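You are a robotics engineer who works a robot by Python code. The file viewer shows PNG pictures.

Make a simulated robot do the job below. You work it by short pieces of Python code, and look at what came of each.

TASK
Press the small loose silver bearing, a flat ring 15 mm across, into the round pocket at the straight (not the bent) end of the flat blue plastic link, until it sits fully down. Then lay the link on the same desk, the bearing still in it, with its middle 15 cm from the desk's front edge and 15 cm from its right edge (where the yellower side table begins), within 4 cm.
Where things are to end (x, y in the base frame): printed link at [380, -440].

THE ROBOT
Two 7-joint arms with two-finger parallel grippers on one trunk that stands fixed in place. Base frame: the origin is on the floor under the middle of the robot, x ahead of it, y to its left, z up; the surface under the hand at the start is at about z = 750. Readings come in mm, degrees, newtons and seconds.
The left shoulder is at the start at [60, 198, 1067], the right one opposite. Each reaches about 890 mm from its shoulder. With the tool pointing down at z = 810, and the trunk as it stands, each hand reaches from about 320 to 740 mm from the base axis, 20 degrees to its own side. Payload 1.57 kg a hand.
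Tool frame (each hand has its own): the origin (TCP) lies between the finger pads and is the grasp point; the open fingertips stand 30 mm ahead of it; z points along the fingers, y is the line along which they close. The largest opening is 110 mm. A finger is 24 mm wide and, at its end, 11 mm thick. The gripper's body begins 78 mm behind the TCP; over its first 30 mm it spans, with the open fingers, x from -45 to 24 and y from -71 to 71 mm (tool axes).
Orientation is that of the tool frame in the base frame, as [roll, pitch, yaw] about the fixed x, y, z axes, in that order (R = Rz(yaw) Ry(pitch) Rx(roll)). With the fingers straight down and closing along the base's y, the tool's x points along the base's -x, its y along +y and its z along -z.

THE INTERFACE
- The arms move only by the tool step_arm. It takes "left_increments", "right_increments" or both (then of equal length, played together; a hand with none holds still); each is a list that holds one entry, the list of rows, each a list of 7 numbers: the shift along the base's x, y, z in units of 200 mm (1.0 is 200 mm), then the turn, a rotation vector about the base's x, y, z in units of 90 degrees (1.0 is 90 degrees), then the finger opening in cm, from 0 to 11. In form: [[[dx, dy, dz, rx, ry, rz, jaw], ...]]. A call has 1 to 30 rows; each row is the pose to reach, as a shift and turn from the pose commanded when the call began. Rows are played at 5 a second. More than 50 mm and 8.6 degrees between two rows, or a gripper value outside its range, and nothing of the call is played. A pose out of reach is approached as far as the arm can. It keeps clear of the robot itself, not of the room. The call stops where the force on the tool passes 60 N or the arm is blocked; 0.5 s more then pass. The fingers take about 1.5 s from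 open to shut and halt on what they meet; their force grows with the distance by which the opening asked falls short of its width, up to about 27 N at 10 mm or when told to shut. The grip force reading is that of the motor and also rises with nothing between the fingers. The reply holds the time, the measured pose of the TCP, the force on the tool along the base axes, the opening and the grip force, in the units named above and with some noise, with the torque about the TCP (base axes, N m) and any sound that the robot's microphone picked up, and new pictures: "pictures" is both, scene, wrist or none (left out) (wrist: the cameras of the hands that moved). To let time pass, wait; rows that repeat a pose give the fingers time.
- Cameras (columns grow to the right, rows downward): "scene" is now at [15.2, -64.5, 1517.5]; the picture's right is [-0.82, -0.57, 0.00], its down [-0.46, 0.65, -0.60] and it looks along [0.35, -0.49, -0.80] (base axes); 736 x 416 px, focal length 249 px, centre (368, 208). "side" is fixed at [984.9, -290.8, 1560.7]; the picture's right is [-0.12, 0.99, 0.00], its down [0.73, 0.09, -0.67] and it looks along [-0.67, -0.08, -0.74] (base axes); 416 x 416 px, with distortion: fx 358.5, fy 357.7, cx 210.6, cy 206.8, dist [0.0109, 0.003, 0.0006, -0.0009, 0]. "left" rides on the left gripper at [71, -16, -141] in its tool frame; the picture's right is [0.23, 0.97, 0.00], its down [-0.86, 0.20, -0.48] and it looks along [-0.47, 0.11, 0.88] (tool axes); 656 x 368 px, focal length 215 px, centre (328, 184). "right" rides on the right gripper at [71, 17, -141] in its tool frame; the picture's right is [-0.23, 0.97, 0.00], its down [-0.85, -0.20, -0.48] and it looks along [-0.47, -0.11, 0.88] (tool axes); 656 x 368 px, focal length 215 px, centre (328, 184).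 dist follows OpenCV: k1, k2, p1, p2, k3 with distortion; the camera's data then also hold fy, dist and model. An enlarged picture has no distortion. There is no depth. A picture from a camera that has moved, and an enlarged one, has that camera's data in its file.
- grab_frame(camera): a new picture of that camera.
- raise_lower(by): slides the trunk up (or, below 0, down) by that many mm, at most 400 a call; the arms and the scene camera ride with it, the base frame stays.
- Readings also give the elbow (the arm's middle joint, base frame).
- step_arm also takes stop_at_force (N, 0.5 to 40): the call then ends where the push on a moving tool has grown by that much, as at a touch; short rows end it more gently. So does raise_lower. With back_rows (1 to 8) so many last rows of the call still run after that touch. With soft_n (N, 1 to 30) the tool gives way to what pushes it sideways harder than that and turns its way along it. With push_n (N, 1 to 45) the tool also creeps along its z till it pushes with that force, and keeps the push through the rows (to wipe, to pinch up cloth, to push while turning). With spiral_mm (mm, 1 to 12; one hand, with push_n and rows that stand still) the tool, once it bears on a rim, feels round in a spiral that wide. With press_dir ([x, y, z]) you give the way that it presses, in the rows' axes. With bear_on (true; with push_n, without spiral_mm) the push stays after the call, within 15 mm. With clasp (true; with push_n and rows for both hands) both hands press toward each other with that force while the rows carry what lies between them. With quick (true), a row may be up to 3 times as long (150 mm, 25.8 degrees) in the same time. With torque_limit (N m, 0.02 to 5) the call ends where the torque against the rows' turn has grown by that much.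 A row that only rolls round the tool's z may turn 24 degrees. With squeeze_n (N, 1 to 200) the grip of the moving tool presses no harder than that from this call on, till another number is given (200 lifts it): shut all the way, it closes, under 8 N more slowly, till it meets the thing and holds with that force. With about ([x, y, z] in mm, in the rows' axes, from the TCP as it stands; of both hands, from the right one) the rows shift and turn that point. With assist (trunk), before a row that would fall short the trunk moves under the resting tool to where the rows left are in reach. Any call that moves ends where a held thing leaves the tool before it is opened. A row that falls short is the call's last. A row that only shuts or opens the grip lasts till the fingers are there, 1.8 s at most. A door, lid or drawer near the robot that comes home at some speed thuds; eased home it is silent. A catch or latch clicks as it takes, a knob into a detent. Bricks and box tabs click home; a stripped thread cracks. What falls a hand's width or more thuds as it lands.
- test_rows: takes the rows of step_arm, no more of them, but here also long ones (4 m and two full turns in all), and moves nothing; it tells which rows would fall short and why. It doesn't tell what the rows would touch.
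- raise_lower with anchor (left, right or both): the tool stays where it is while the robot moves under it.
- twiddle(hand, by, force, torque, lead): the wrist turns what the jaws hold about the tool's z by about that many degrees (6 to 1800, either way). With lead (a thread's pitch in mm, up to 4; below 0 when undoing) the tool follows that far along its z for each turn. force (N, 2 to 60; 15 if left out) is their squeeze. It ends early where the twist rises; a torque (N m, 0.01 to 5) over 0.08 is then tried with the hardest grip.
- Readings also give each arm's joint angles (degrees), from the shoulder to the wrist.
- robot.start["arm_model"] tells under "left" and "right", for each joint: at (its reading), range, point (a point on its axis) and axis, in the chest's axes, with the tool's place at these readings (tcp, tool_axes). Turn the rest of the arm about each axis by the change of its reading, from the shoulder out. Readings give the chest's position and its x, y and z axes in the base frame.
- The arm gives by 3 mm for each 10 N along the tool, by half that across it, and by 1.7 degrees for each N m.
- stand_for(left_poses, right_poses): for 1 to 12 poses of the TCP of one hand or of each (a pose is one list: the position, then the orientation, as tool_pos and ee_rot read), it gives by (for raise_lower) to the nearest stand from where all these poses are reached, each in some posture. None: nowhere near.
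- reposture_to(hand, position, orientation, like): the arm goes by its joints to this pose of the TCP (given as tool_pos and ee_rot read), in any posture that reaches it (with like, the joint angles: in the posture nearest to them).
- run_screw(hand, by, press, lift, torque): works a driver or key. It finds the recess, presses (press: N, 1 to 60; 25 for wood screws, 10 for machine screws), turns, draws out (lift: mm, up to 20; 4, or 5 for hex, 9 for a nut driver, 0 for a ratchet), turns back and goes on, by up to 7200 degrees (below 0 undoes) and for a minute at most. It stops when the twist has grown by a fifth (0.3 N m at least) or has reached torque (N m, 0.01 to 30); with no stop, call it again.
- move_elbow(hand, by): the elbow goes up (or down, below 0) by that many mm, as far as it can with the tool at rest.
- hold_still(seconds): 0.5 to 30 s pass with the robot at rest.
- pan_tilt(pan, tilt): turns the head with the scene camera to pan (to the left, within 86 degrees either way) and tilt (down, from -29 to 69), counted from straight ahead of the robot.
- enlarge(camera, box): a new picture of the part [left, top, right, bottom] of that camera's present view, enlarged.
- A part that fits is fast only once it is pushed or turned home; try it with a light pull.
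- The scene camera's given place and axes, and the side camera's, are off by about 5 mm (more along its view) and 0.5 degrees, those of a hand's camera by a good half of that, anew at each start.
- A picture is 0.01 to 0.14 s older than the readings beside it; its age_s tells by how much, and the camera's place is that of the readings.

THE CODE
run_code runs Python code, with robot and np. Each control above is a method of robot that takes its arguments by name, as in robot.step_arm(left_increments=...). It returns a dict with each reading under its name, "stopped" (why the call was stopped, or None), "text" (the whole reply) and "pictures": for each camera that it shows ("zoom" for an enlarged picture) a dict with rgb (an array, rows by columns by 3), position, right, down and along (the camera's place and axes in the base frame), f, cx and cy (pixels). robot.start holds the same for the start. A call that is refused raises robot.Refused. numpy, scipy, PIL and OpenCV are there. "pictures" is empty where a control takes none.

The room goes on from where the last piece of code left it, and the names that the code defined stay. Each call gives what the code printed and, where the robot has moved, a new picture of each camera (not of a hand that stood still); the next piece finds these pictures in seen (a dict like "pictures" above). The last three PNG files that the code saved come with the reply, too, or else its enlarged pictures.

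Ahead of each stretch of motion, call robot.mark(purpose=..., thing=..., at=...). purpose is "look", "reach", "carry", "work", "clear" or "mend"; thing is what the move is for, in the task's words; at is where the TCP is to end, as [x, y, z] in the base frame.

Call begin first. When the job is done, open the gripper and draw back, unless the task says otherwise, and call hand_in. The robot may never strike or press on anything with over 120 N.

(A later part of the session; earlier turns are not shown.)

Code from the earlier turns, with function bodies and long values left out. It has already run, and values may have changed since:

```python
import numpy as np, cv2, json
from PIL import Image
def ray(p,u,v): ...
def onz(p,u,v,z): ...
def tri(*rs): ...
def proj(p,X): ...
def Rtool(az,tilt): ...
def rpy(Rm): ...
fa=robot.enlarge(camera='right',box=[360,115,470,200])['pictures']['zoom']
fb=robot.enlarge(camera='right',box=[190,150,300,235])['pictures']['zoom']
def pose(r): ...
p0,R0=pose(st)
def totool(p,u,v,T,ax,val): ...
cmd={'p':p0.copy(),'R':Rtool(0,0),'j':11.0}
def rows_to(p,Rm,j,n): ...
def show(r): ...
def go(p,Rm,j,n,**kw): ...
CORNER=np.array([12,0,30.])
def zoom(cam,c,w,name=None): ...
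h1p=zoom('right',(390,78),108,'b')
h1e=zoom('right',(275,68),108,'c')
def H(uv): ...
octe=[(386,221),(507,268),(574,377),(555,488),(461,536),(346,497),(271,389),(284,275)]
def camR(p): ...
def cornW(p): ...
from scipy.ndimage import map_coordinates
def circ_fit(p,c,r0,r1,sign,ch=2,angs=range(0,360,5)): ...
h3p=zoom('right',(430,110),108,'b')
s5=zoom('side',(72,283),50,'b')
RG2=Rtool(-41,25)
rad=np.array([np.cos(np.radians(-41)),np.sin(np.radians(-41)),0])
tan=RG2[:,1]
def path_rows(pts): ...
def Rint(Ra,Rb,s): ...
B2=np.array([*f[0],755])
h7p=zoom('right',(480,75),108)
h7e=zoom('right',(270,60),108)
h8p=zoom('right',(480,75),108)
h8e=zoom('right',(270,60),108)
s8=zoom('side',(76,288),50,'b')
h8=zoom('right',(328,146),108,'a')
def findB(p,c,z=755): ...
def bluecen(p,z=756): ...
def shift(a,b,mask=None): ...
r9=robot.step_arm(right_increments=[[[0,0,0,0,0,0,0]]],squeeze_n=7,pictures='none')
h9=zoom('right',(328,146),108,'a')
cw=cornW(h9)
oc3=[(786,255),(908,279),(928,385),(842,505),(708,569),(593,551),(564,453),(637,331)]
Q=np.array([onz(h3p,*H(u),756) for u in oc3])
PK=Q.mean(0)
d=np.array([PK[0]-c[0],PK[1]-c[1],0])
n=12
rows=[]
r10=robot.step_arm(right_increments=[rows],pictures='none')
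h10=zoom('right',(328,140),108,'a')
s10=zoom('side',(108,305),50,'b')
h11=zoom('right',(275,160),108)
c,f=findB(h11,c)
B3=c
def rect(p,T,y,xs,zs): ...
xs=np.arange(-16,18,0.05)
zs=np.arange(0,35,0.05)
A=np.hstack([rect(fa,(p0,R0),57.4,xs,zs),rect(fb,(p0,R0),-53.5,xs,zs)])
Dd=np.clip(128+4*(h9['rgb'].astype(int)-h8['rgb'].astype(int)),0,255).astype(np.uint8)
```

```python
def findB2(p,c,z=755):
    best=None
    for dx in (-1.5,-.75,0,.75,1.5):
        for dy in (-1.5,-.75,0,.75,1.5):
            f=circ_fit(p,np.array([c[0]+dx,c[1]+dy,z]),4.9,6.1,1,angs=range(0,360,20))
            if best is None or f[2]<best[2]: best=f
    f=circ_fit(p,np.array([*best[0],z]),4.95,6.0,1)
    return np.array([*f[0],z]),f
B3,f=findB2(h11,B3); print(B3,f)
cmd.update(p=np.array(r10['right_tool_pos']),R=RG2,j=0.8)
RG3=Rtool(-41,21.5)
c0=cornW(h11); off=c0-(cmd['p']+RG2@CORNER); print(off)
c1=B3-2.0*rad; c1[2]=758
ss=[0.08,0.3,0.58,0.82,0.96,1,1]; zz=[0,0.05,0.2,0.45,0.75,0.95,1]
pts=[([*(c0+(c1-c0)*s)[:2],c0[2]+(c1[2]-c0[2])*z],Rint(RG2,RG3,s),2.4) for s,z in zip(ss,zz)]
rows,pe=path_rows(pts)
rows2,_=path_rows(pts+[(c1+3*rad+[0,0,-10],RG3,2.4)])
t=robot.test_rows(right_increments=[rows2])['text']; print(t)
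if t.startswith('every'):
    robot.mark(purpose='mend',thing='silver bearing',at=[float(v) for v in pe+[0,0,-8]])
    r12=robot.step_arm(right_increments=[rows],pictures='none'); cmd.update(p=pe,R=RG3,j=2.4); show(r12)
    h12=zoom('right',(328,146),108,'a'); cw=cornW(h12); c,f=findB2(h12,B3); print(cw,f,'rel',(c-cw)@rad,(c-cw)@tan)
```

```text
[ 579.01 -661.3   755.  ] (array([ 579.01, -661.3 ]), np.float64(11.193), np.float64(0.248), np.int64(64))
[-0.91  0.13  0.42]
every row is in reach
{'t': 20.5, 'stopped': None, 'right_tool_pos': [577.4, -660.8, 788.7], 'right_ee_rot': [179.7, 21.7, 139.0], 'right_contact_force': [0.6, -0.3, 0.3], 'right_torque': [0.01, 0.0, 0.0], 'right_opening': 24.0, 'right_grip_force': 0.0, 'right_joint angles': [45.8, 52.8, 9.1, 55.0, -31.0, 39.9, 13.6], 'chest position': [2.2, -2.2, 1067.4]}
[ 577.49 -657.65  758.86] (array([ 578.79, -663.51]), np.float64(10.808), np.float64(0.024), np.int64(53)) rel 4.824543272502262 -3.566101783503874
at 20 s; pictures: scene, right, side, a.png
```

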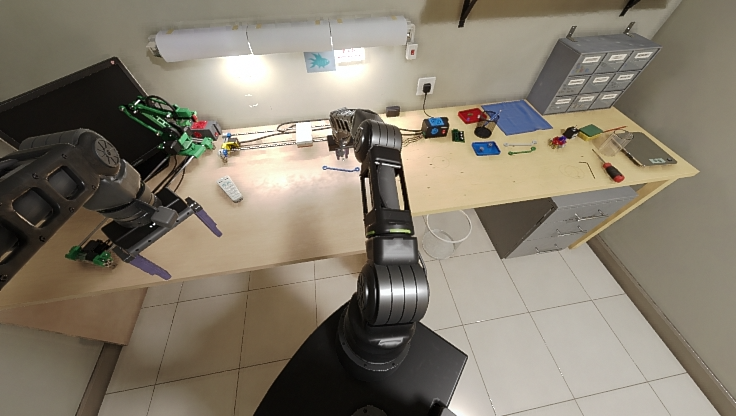

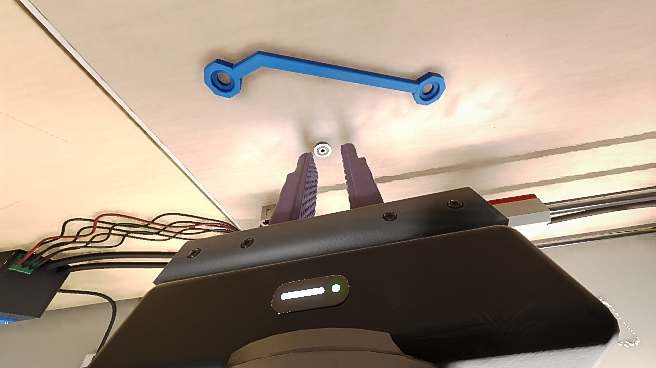

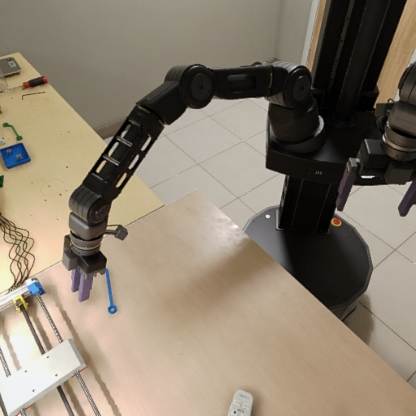

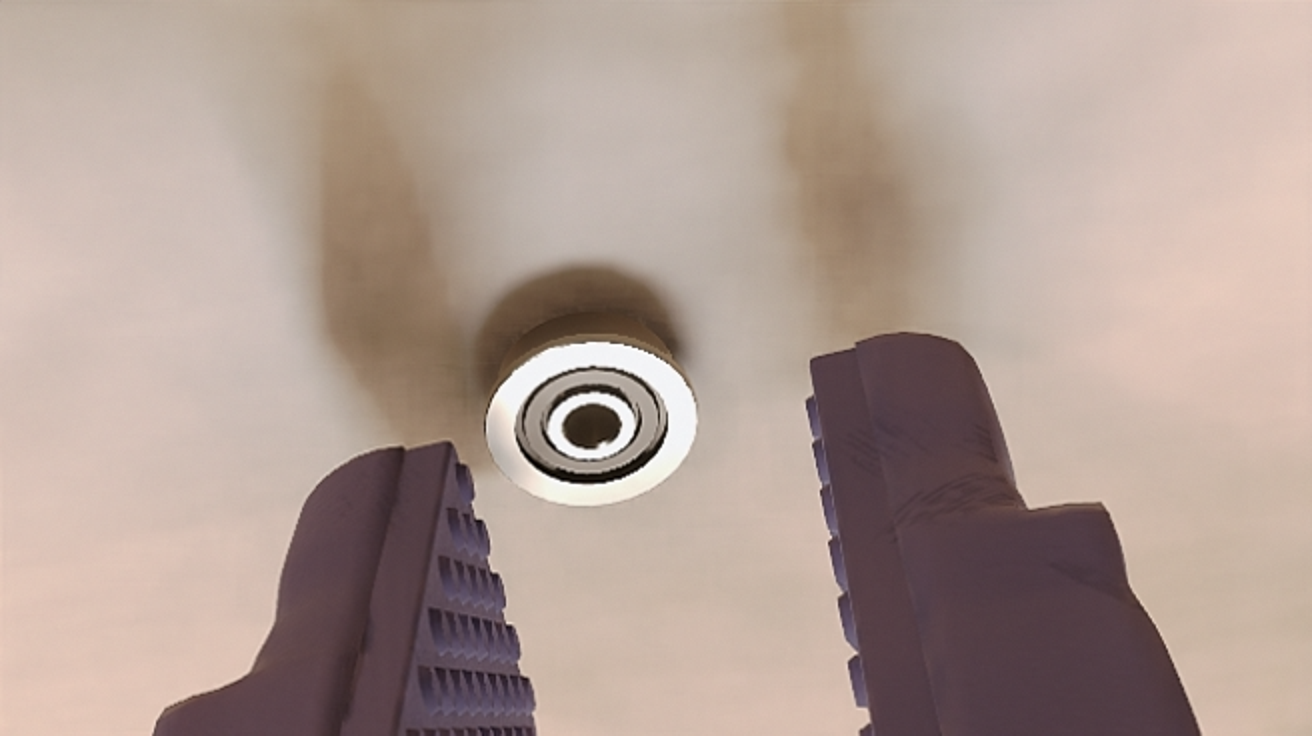

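```python
B3=c
def small(d,j,n=3,**kw):
    d=np.array(d,float)
    rows=[[*map(float,np.array([d[0]*min(1,(i+1)/max(1,n-2)),d[1]*min(1,(i+1)/max(1,n-2)),d[2]*np.sin((i+1)/n*np.pi/2)])/200),0,0,0,j] for i in range(n)]
    r=robot.step_arm(right_increments=[rows],pictures='none',**kw); cmd['p']=cmd['p']+d; cmd['j']=j; show(r); return r
d=B3-2.2*rad-cw; d[:2]*=0.85; d[2]=750.7-cw[2]; print(d)
r13=small(d,2.1,5,stop_at_force=2.5)
h13p=zoom('right',(432,98),108); h13e=zoom('right',(235,85),108)
h13=zoom('right',(328,146),108,'a'); cw=cornW(h13); c,f=findB2(h13,B3); print(cw,f,'rel',(c-cw)@rad,(c-cw)@tan)
T=pose(r13); print('by TCP',T[0]+T[1]@CORNER)
```

```text
[-0.3  -3.75 -8.16]
{'t': 21.6, 'stopped': None, 'right_tool_pos': [576.9, -664.6, 782.3], 'right_ee_rot': [179.9, 21.5, 139.0], 'right_contact_force': [-0.5, 0.5, 1.3], 'right_torque': [-0.01, 0.02, 0.02], 'right_opening': 21.4, 'right_grip_force': 0.0, 'right_joint angles': [46.3, 54.3, 9.3, 53.4, -30.8, 40.0, 12.8], 'chest position': [2.1, -2.1, 1067.4]}
[ 577.   -661.72  751.04] (array([ 578.78, -663.55]), np.float64(10.816), np.float64(0.025), np.int64(57)) rel 2.5397066483148656 -0.21692580192427868
by TCP [ 576.81 -664.45  749.99]
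at 22 s; pictures: scene, right, side, a.png
```

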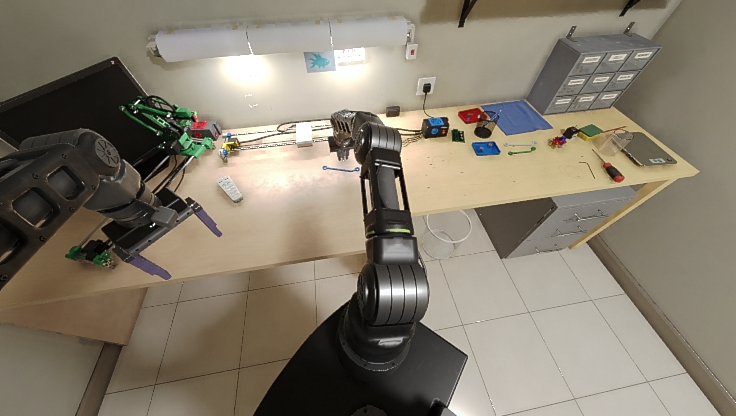

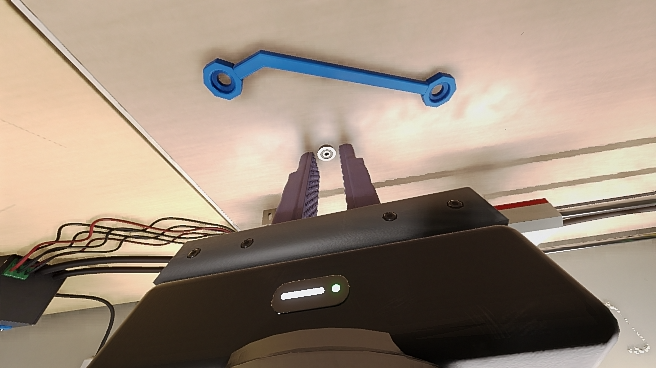

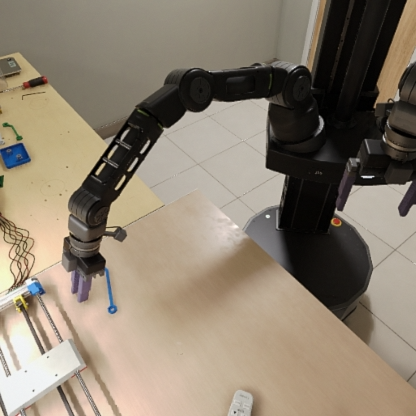

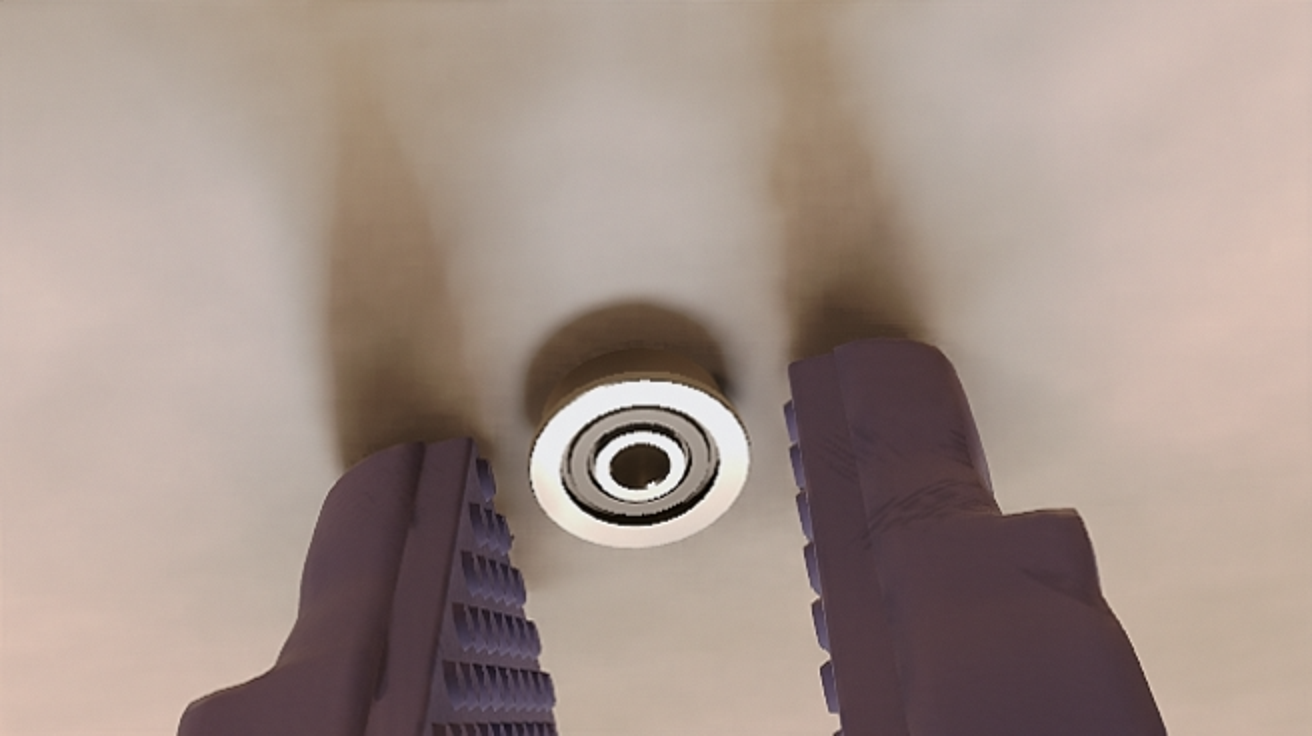

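```python
def inhand(p,hz=5.0):
    cw=cornW(p); c,f=findB2(p,cw+1.7*rad,cw[2]+hz); return round((c-cw)@rad,2),round((c-cw)@tan,2),f[1],f[2],round(cw[2],2)
print(inhand(h13))
r14=robot.step_arm(right_increments=[[[0,0,0,0,0,0,0]]],squeeze_n=5,pictures='none'); cmd['j']=0; show(r14)
h14=zoom('right',(328,146),108,'a')
r15=robot.step_arm(right_increments=[[[0,0,1.5/200,0,0,0,0],[0,0,3/200,0,0,0,0]]],pictures='none'); cmd['p']=cmd['p']+[0,0,3]; show(r15)
h15=zoom('right',(328,146),108,'b')
print(inhand(h14)); print(inhand(h15))
h16=zoom('right',(328,146),108,'c');print(inhand(h16))
```

```text
(np.float64(1.61), np.float64(-0.1), np.float64(10.735), np.float64(0.027), np.float64(751.04))
{'t': 22.9, 'stopped': None, 'right_tool_pos': [577.0, -664.3, 782.3], 'right_ee_rot': [179.9, 21.4, 139.0], 'right_contact_force': [0.2, -1.0, 1.2], 'right_torque': [0.0, -0.01, 0.01], 'right_opening': 14.2, 'right_grip_force': 6.3, 'right_joint angles': [46.2, 54.4, 9.3, 53.1, -30.8, 40.4, 12.8], 'chest position': [2.1, -2.2, 1067.4]}
{'t': 23.5, 'stopped': None, 'right_tool_pos': [576.1, -664.3, 784.9], 'right_ee_rot': [179.7, 21.1, 139.0], 'right_contact_force': [0.9, 0.2, 0.3], 'right_torque': [-0.02, 0.02, -0.02], 'right_opening': 14.1, 'right_grip_force': 5.6, 'right_joint angles': [46.2, 54.2, 9.3, 53.1, -30.6, 40.6, 12.6], 'chest position': [2.2, -2.2, 1067.4]}
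(np.float64(1.38), np.float64(0.03), np.float64(10.737), np.float64(0.022), np.float64(751.59))
(np.float64(1.37), np.float64(0.02), np.float64(10.717), np.float64(0.026), np.float64(753.47))
(np.float64(1.36), np.float64(0.02), np.float64(10.734), np.float64(0.022), np.float64(753.47))
at 24 s; pictures: scene, right, side, a.png, b.png, c.png
```

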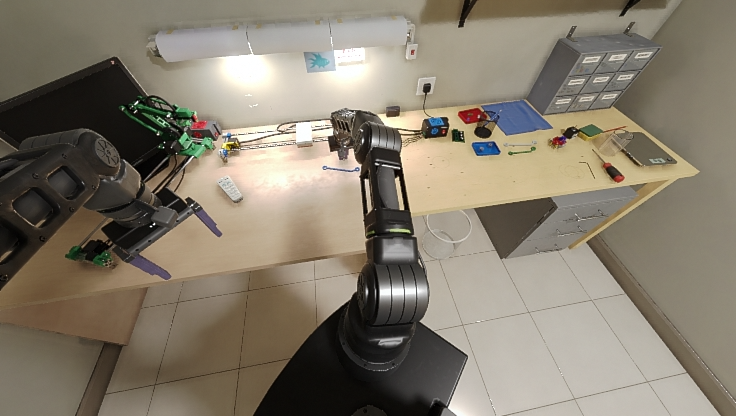

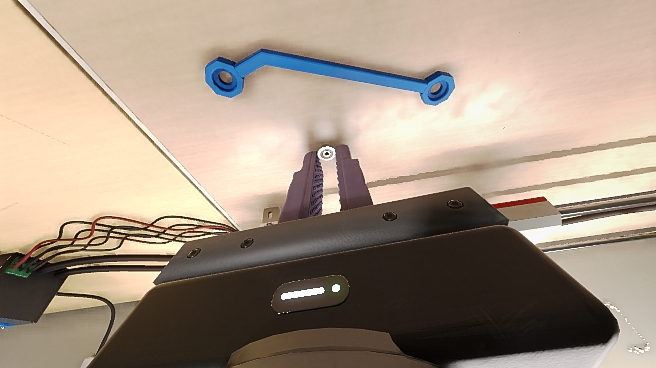

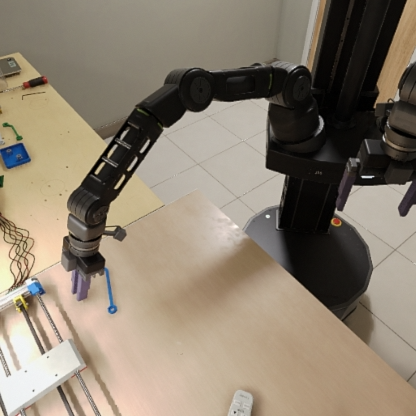

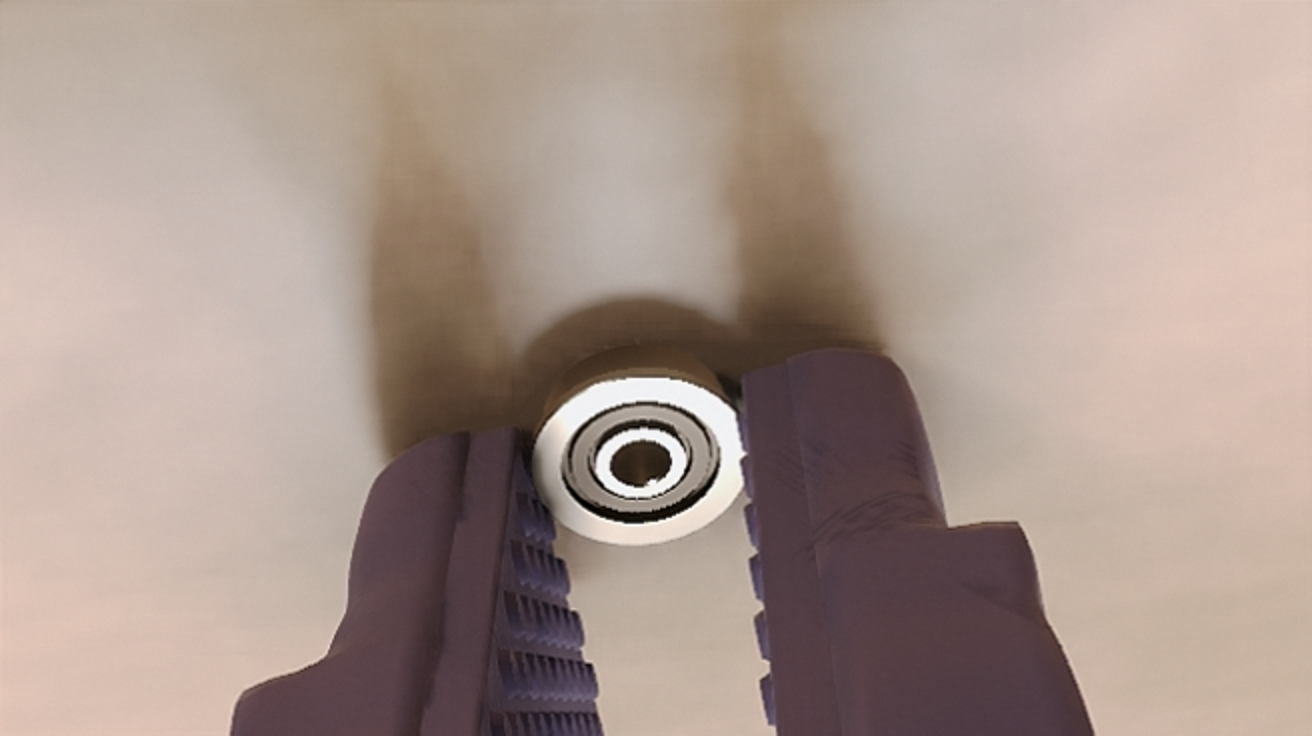

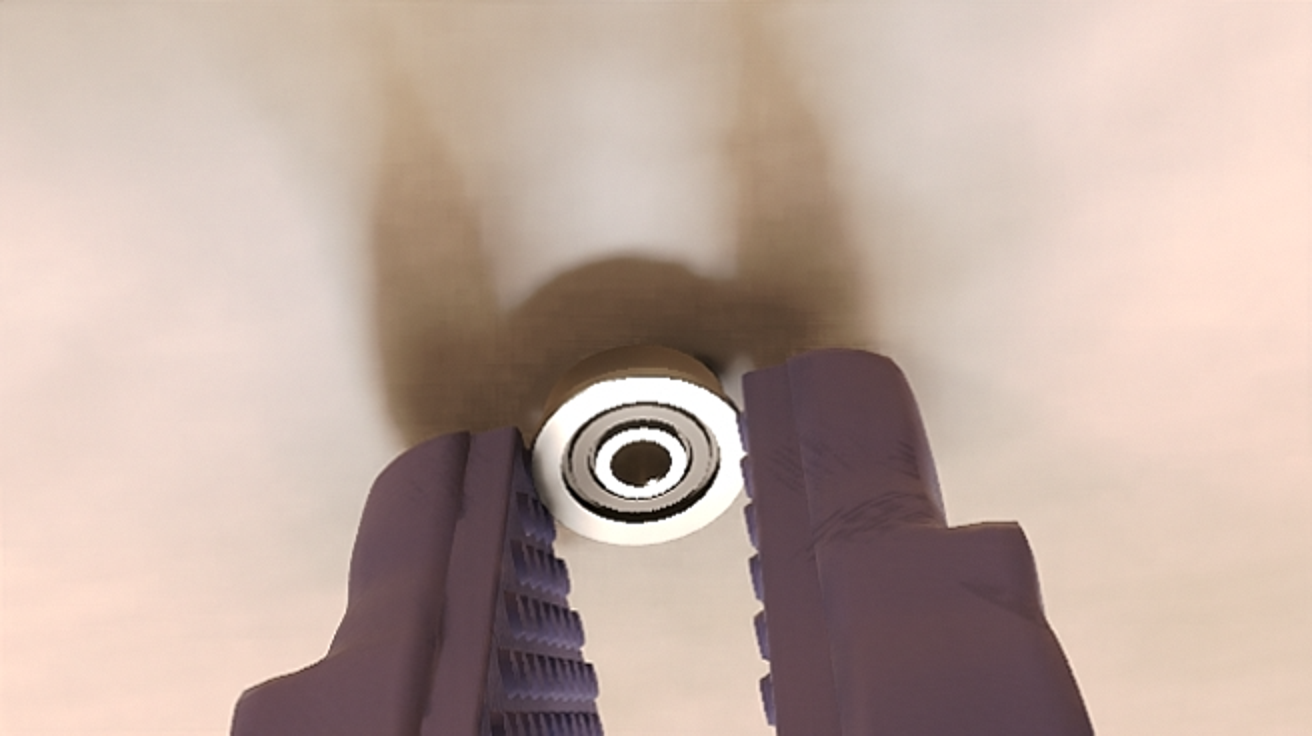

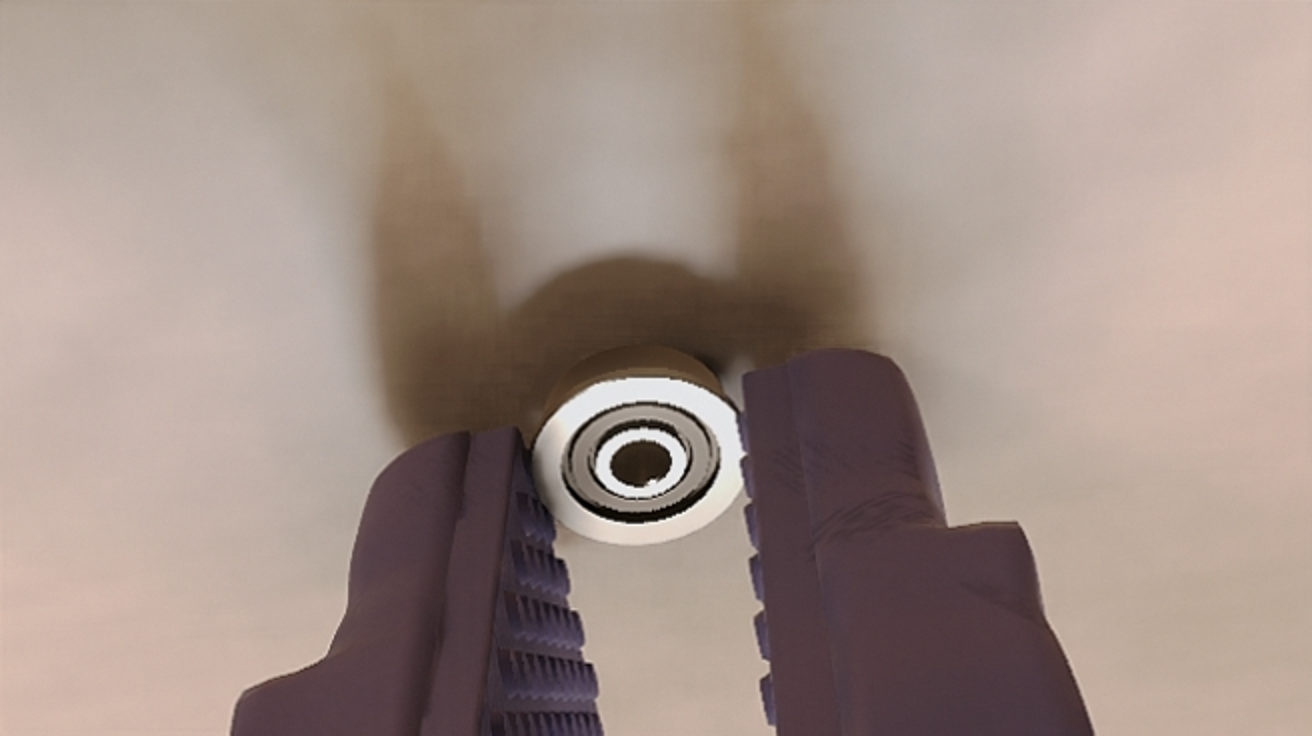

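```python
cw=cornW(h16); c=cw+1.4*rad
d=PK-c; d[2]=0; Ld=np.linalg.norm(d); d=d*(Ld-38)/Ld; d[2]=1.0; print(d)
n=9; rows=[]
for i in range(1,n+1):
    s=i/n; s=s*s*(3-2*s); rows.append([*map(float,d*s/200),0,0,0,0])
robot.mark(purpose='carry',thing='silver bearing',at=[float(PK[0]),float(PK[1]),789.0])
r17=robot.step_arm(right_increments=[rows],pictures='none'); cmd['p']=cmd['p']+d; show(r17)
h17=zoom('right',(345,140),108,'a'); print(inhand(h17),cornW(h17))
```

```text
[18.74 48.57  1.  ]
{'t': 25.6, 'stopped': None, 'right_tool_pos': [597.3, -614.9, 785.8], 'right_ee_rot': [179.8, 21.3, 139.0], 'right_contact_force': [0.2, 0.4, 1.1], 'right_torque': [0.02, 0.02, -0.02], 'right_opening': 14.1, 'right_grip_force': 6.1, 'right_joint angles': [40.3, 51.3, 5.6, 60.8, -32.7, 37.4, 20.8], 'chest position': [2.3, -2.1, 1067.4]}
(np.float64(1.35), np.float64(0.05), np.float64(10.685), np.float64(0.028), np.float64(752.93)) [ 596.34 -614.57  752.93]
at 26 s; pictures: scene, right, side, a.png
```

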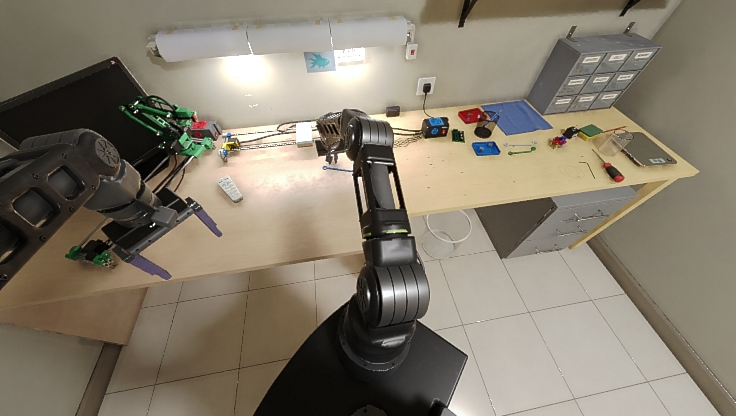

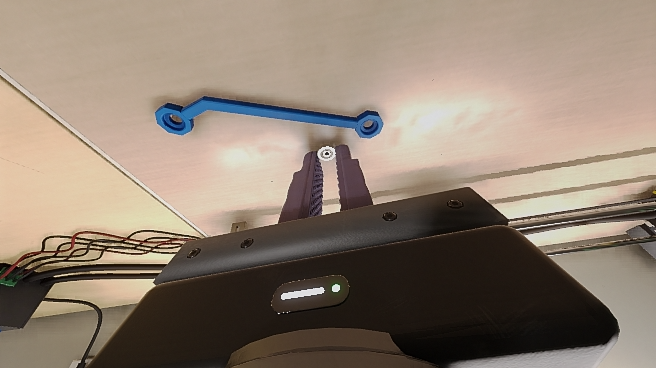

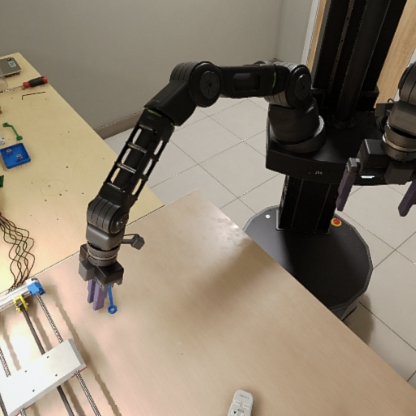

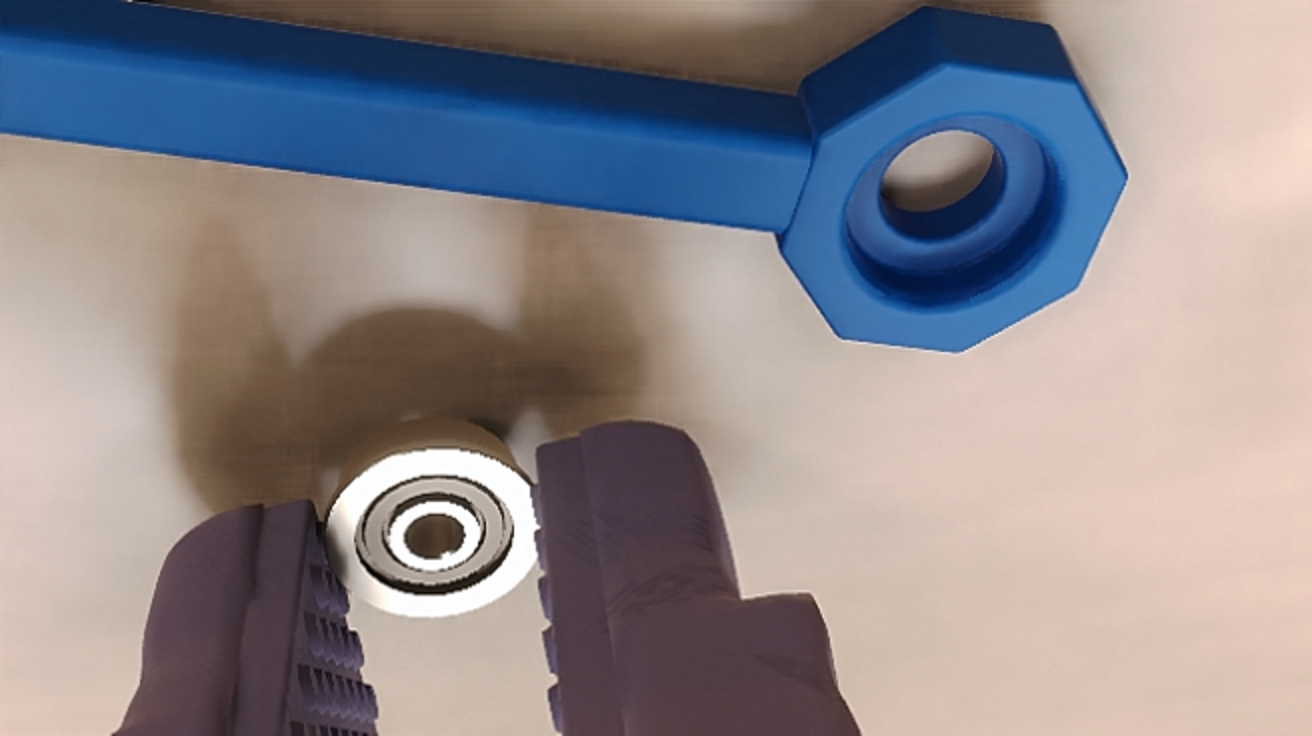

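```python
from scipy.optimize import least_squares
def octfit(p,c,phi,z=756,R=11.0,free_R=True,draw=None,skip=()):
    im=p['rgb'].astype(float); bl=im[...,2]-im[...,0]; red=im[...,0]
    obs=[]
    for it in range(2):
        obs=[]
        for k in range(8):
            if k in skip: continue
            a=phi+(k+.5)*np.pi/4; nrm=np.array([np.cos(a),np.sin(a),0]); tg=np.array([-nrm[1],nrm[0],0])
            mid=np.array([c[0],c[1],z])+nrm*R*np.cos(np.pi/8)
            zz=z if (p['position']-mid)@nrm<0 else z-6
            mid[2]=zz
            for t in np.linspace(-3,3,9):
                rr=np.arange(-1.5,1.5,0.02); uv=np.array([proj(p,mid+tg*t+nrm*x) for x in rr])
                if uv.min()<1 or uv[:,0].max()>im.shape[1]-2 or uv[:,1].max()>im.shape[0]-2: continue
                b=map_coordinates(bl,[uv[:,1],uv[:,0]],order=1); v=map_coordinates(red,[uv[:,1],uv[:,0]],order=3)
                if b[:15].mean()<25 or b[-15:].mean()>-12: continue
                obs.append((k,(mid+tg*t+nrm*rr[np.argmax(np.gradient(v))])))
        def res(q):
            return [ (X[:2]-q[:2])@[np.cos(q[2]+(k+.5)*np.pi/4),np.sin(q[2]+(k+.5)*np.pi/4)]-(q[3] if free_R else R)*np.cos(np.pi/8) for k,X in obs]+[1e-3*(q[3]-R)]
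        s=least_squares(res,[c[0],c[1],phi,R],loss='soft_l1',f_scale=0.05); c=s.x[:2]; phi=s.x[2]
        if free_R: R=s.x[3]
    return np.array([*c,z]),phi,R,np.std(s.fun),sorted(set(k for k,_ in obs))
oc=[(943,62),(1076,80),(1128,178),(1079,289),(961,353),(839,339),(782,246),(822,131)]
Q=np.array([onz(h17,*H(u),756) for u in oc]); c0=Q.mean(0); phi0=np.arctan2(*(Q[4]-c0)[[1,0]]); print(c0,np.linalg.norm(Q-c0,axis=1),phi0)
h17p=zoom('right',(365,128),108); h17e=zoom('right',(190,115),108)
F=octfit(h17p,c0,phi0); print(F); PK17=F[0]; phiP=F[1]
Qe=np.array([onz(h1e,*H(u),756) for u in octe]); ce=Qe.mean(0); phe=np.arctan2(*(Qe[4]-ce)[[1,0]])
def octsearch(p,c,phi,**kw):
    best=None
    for dx in (-1.5,0,1.5):
        for dy in (-1.5,0,1.5):
            try: F=octfit(p,np.array(c)+[dx,dy,0],phi,**kw)
            except Exception as e: continue
            sc=(-len(F[4]),F[3])
            if best is None or sc<best[0]: best=(sc,F)
    return best[1]
for nm,a,b in (('h1',h1p,h1e),('h7 touch',h7p,h7e),('h8',h8p,h8e),('h13 touch',h13p,h13e),('h17',h17p,h17e)):
    Fa=octsearch(a,c0,phiP); Fb=octsearch(b,ce,phe); Lk=np.linalg.norm(Fa[0]-Fb[0])
    print(nm,Fa[0],round(Fa[2],2),round(Fa[3],3),Fa[4],Fb[0],round(Fb[2],2),round(Fb[3],3),Fb[4],round(Lk,2),cornW(a),a['position'][2])
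```

```text
[ 610.17 -578.12  756.  ] [10.83 10.83 10.81 10.99 10.99 11.01 10.73 10.97] -0.7366324658456238
(array([ 610.08, -578.18,  756.  ]), np.float64(-0.7401988220101791), np.float64(10.95166356369964), np.float64(0.06071267679475497), [0, 1, 2, 3, 4, 6, 7])
h1 [ 609.3  -578.04  756.  ] 11.07 0.097 [0, 1, 2, 3, 4, 5, 6, 7] [ 492.3  -650.63  756.  ] 11.1 0.017 [0, 1, 3, 4, 5, 6, 7] 137.69 [ 559.62 -643.74  826.91] 963.1
h7 touch [ 608.4  -579.15  756.  ] 10.94 0.231 [0, 1, 2, 3, 4, 6, 7] [ 492.62 -650.66  756.  ] 11.0 0.018 [0, 1, 3, 4, 5, 6, 7] 136.09 [ 564.58 -683.76  750.02] 880.4
h8 [ 608.04 -579.6   756.  ] 10.89 0.333 [0, 1, 2, 3, 4, 6, 7] [ 492.64 -650.98  756.  ] 10.95 0.017 [0, 1, 3, 4, 5, 6, 7] 135.69 [ 566.43 -685.75  750.84] 881.2
h13 touch [ 609.79 -578.57  756.  ] 11.06 0.039 [0, 1, 2, 3, 4, 6, 7] [ 492.95 -651.14  756.  ] 11.09 0.231 [0, 1, 3, 4, 5, 6, 7] 137.55 [ 577.   -661.72  751.04] 888.5
h17 [ 610.08 -578.19  756.  ] 10.95 0.058 [0, 1, 2, 3, 4, 6, 7] [ 494.05 -649.95  756.  ] 11.01 0.16 [0, 1, 3, 4, 5, 6, 7] 136.43 [ 596.34 -614.57  752.93] 890.6
at 26 s; pictures: 207_zoom.png, 208_zoom.png
```

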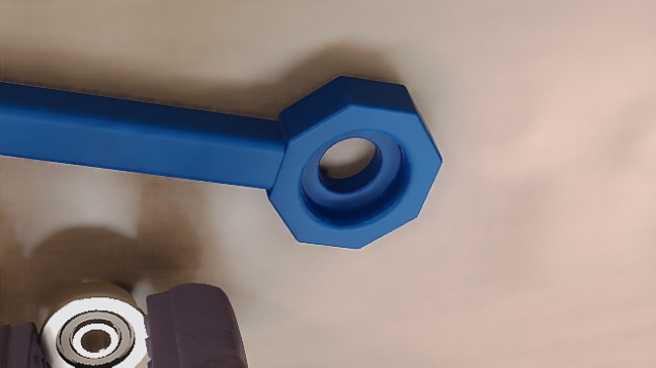

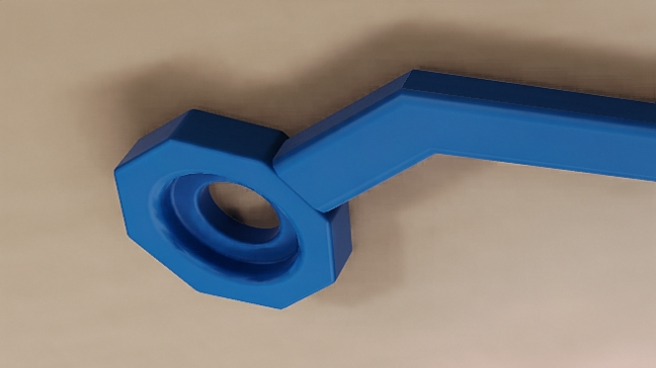

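```python
cw=cornW(h17); cb,f=findB2(h17,cw+1.4*rad,cw[2]+4.9); Bheld=camR(h17).T@(cb-h17['position'])
def heldW(p): return p['position']+camR(p)@Bheld
d=PK17-cb; d[2]=0; d*=(1-0.7/np.linalg.norm(d)); print(d)
ss=[0,0.03,0.12,0.28,0.48,0.68,0.85,0.96,1,1]; zs=[2,5,7,7.8,7.8,7.6,7.2,6.7,6.3,6.2]
rows=[[*map(float,(d*s+[0,0,z])/200),0,0,0,0] for s,z in zip(ss,zs)]
r18=robot.step_arm(right_increments=[rows],pictures='none'); cmd['p']=cmd['p']+d+[0,0,6.2]; show(r18)
EB=np.array([493.5,-650.3,756])
def assess(r):
    global hA,hE
    hA=zoom('right',(328,146),108,'a'); full=dict(hA,f=214.6,cx=328,cy=184); hE=zoom('right',proj(full,EB),108)
    Fa=octsearch(hA,PK17,phiP); Fb=octsearch(hE,EB,phe); Lk=np.linalg.norm(Fa[0]-Fb[0])
    print(Fa,Fb,Lk,sep='\n'); o=hA['position']; pk=o+(Fa[0]-o)*136.45/Lk; b=heldW(hA)-[0,0,5]
    T=pose(r); print('in hand',inhand(hA),'TCP corner',T[0]+T[1]@CORNER)
    for nm,q in (('by readings',Fa[0]),('by scale',pk)): print(nm,'pocket-bearing: rad %.2f tan %.2f z %.2f'%((q-b)@rad,(q-b)@tan,(q-b)[2]))
    return pk-b
e=assess(r18); s18=zoom('side',(110,305),40,'b'); c18=zoom('scene',(326,165),40,'c')
```

```text
[12.4  36.63  0.  ]
{'t': 27.7, 'stopped': None, 'right_tool_pos': [607.3, -580.2, 792.2], 'right_ee_rot': [179.8, 21.3, 139.0], 'right_contact_force': [-0.8, -0.5, -0.1], 'right_torque': [0.02, 0.02, -0.04], 'right_opening': 14.1, 'right_grip_force': 5.7, 'right_joint angles': [35.5, 49.2, 3.1, 65.5, -34.1, 36.2, 26.5], 'chest position': [2.3, -2.0, 1067.4]}
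(array([ 610.  , -578.57,  756.  ]), np.float64(-0.7381005653025161), np.float64(11.057992163820153), np.float64(0.06993530356051705), [1, 2, 3, 4, 5, 6])
(array([ 492.59, -651.61,  756.  ]), np.float64(-0.9090089417314232), np.float64(11.204960646146544), np.float64(0.06262231353335951), [0, 1, 3, 4, 5, 6, 7])
138.27665253355605
in hand (np.float64(1.36), np.float64(0.03), np.float64(10.712), np.float64(0.025), np.float64(760.3)) TCP corner [ 607.16 -579.94  759.89]
by readings pocket-bearing: rad -0.03 tan 2.17 z -4.21
by scale pocket-bearing: rad -1.57 tan 2.34 z -2.34
at 28 s; pictures: scene, right, side, a.png, b.png, c.png
```

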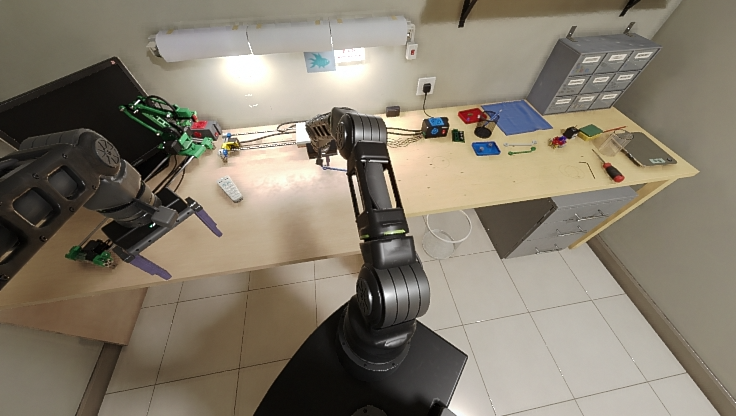

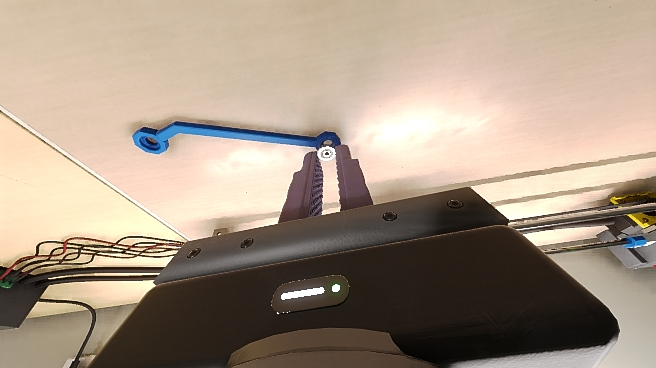

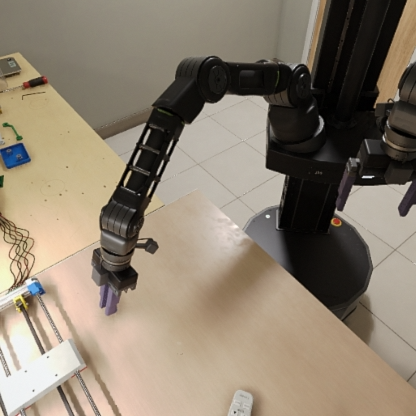

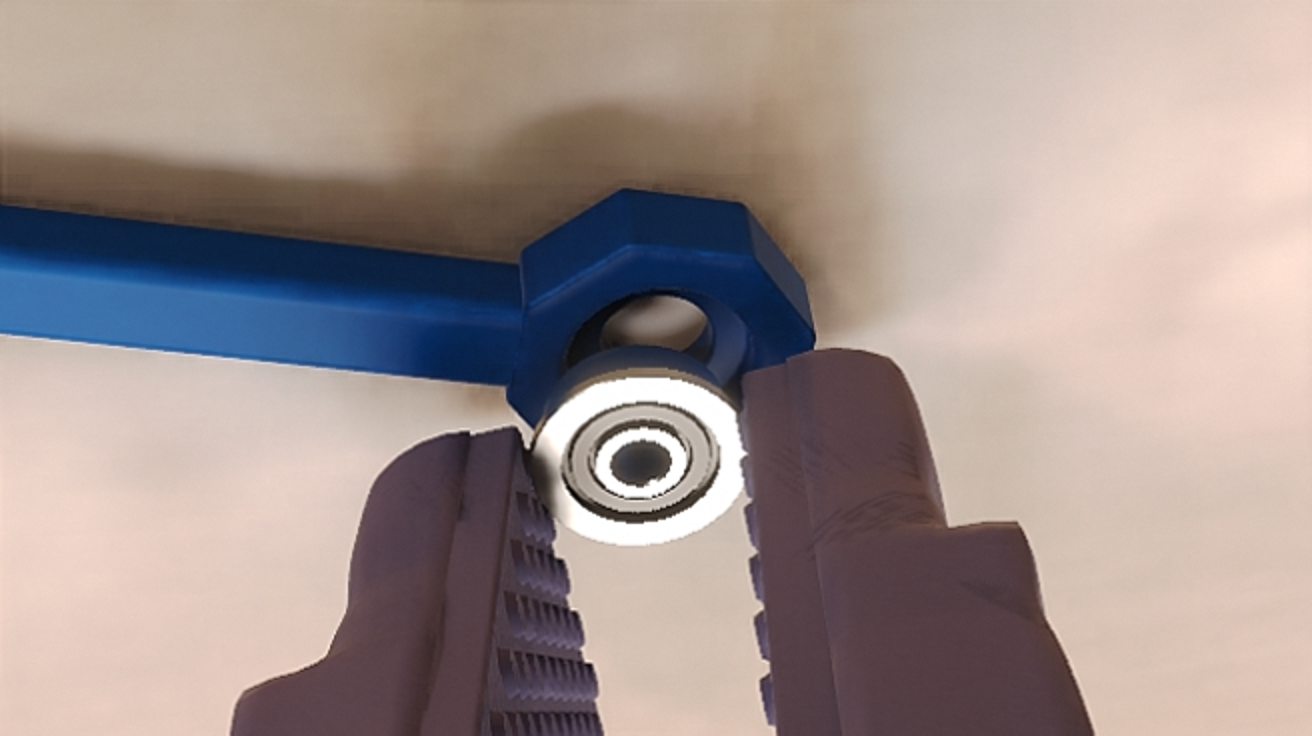

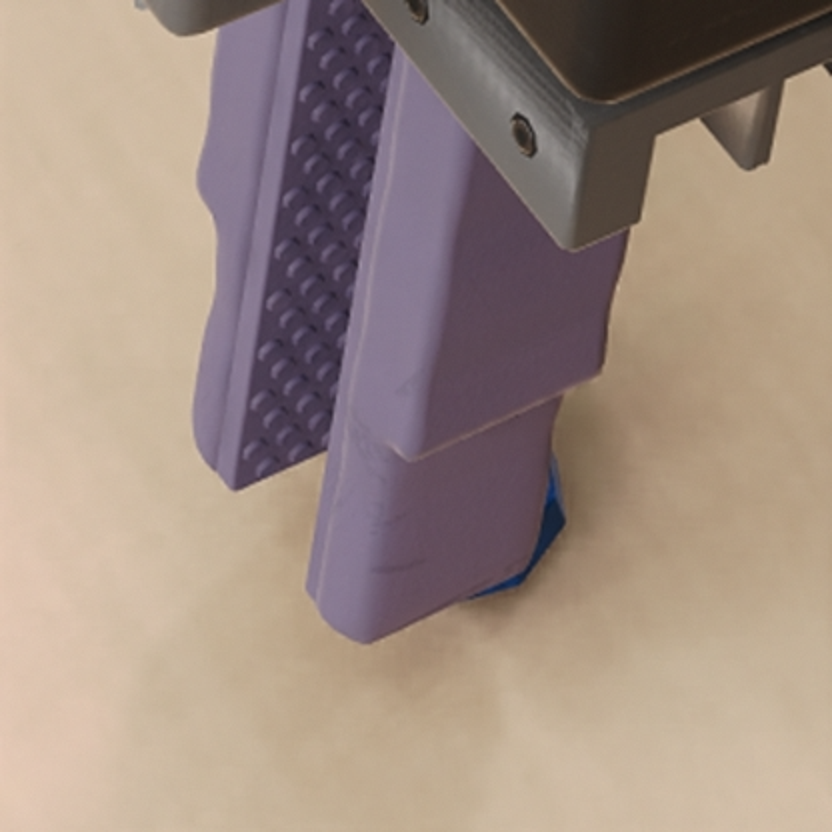

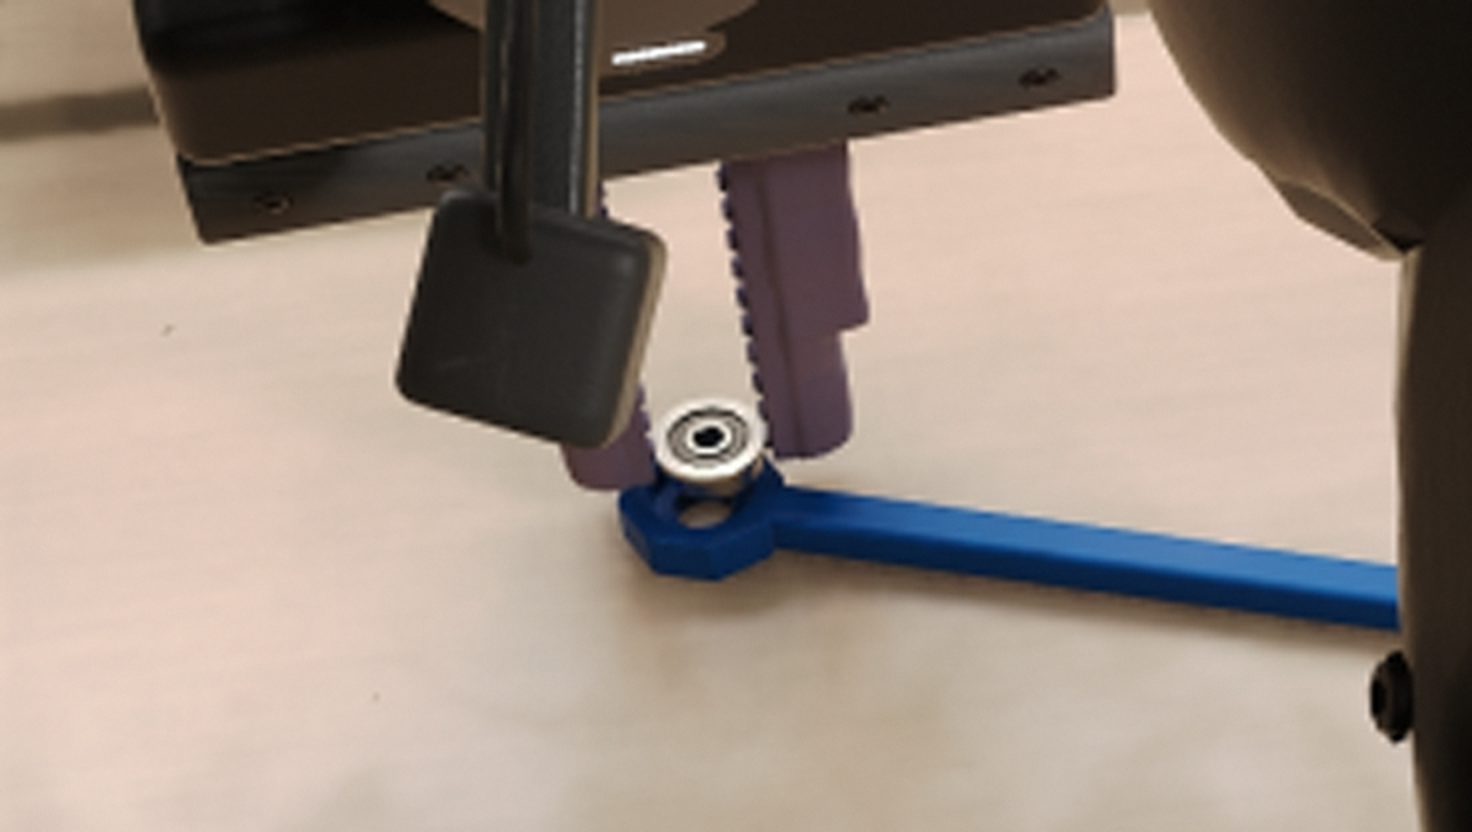

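```python
# side camera: its frame sees the desk ~4.5 mm lower
dz=-4.5
pk_s=onz(s10,*H((485,476)),756+dz)
Fs=octsearch(s10,pk_s,phiP,z=756+dz); print(pk_s,Fs); pk_s=Fs[0]
b_s=onz(s5,*H((463,509)),755+dz)
def lowcorner(p,uv,zc,tilt,half,W=23.2):
    t=np.radians(tilt); far=onz(p,*H(uv),zc+W*np.sin(t)+dz); return far-W*np.cos(t)*rad+half*tan
for zc in (750.5,751,751.5):
    q=b_s-lowcorner(s8,(235,425),zc,24.8,11.54); print('s8',zc,q@rad,q@tan)
for zc in (758,759,760,761):
    q=pk_s-lowcorner(s18,(236,490),zc,21.3,7.85); print('s18',zc,q@rad-1.45,q@tan)
```

```text
[ 611.78 -576.91  751.5 ] (array([ 611.9 , -576.91,  751.5 ]), np.float64(-0.7457189834425199), np.float64(11.34607946094556), np.float64(0.19518216115939657), [0, 1, 2, 3, 4, 5, 6, 7])
s8 750.5 2.5200513539599068 1.2372528755985006
s8 751 2.4985127093347925 0.8742581458080628
s8 751.5 2.476974064709753 0.5112634160175389
s18 758 -0.207962745377422 3.7258187562669307
s18 759 -0.29989110168423005 3.134642570542171
s18 760 -0.3918194579909633 2.543466384817326
s18 761 -0.48374781429778246 1.9522901990924062
at 28 s; pictures: none, as the robot has not moved
```

```python
d=-0.8*rad+1.6*tan+[0,0,-1.2]
r19=small(d,0,4)
e=assess(r19); s19=zoom('side',(110,305),40,'b')
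```

```text
{'t': 28.8, 'stopped': None, 'right_tool_pos': [609.2, -578.4, 791.5], 'right_ee_rot': [179.7, 21.2, 139.0], 'right_contact_force': [0.0, 0.2, -0.1], 'right_torque': [0.01, 0.0, -0.01], 'right_opening': 14.1, 'right_grip_force': 6.1, 'right_joint angles': [35.2, 49.2, 2.9, 65.9, -34.2, 35.9, 27.0], 'chest position': [2.3, -2.0, 1067.4]}
(array([ 609.17, -575.52,  756.  ]), np.float64(-0.7439064934854454), np.float64(10.819905229332193), np.float64(0.019206576028383986), [2, 3, 4, 5])
(array([ 493.54, -647.27,  756.  ]), np.float64(-0.9083004009084571), np.float64(10.980761464608054), np.float64(0.048625434221861635), [0, 1, 3, 4, 5, 6, 7])
136.08454446454186
in hand (np.float64(1.38), np.float64(0.01), np.float64(10.711), np.float64(0.028), np.float64(757.42)) TCP corner [ 609.05 -578.06  759.19]
by readings pocket-bearing: rad -0.41 tan 0.27 z -1.33
by scale pocket-bearing: rad -0.10 tan 0.24 z -1.70
at 29 s; pictures: scene, side, a.png, b.png
```

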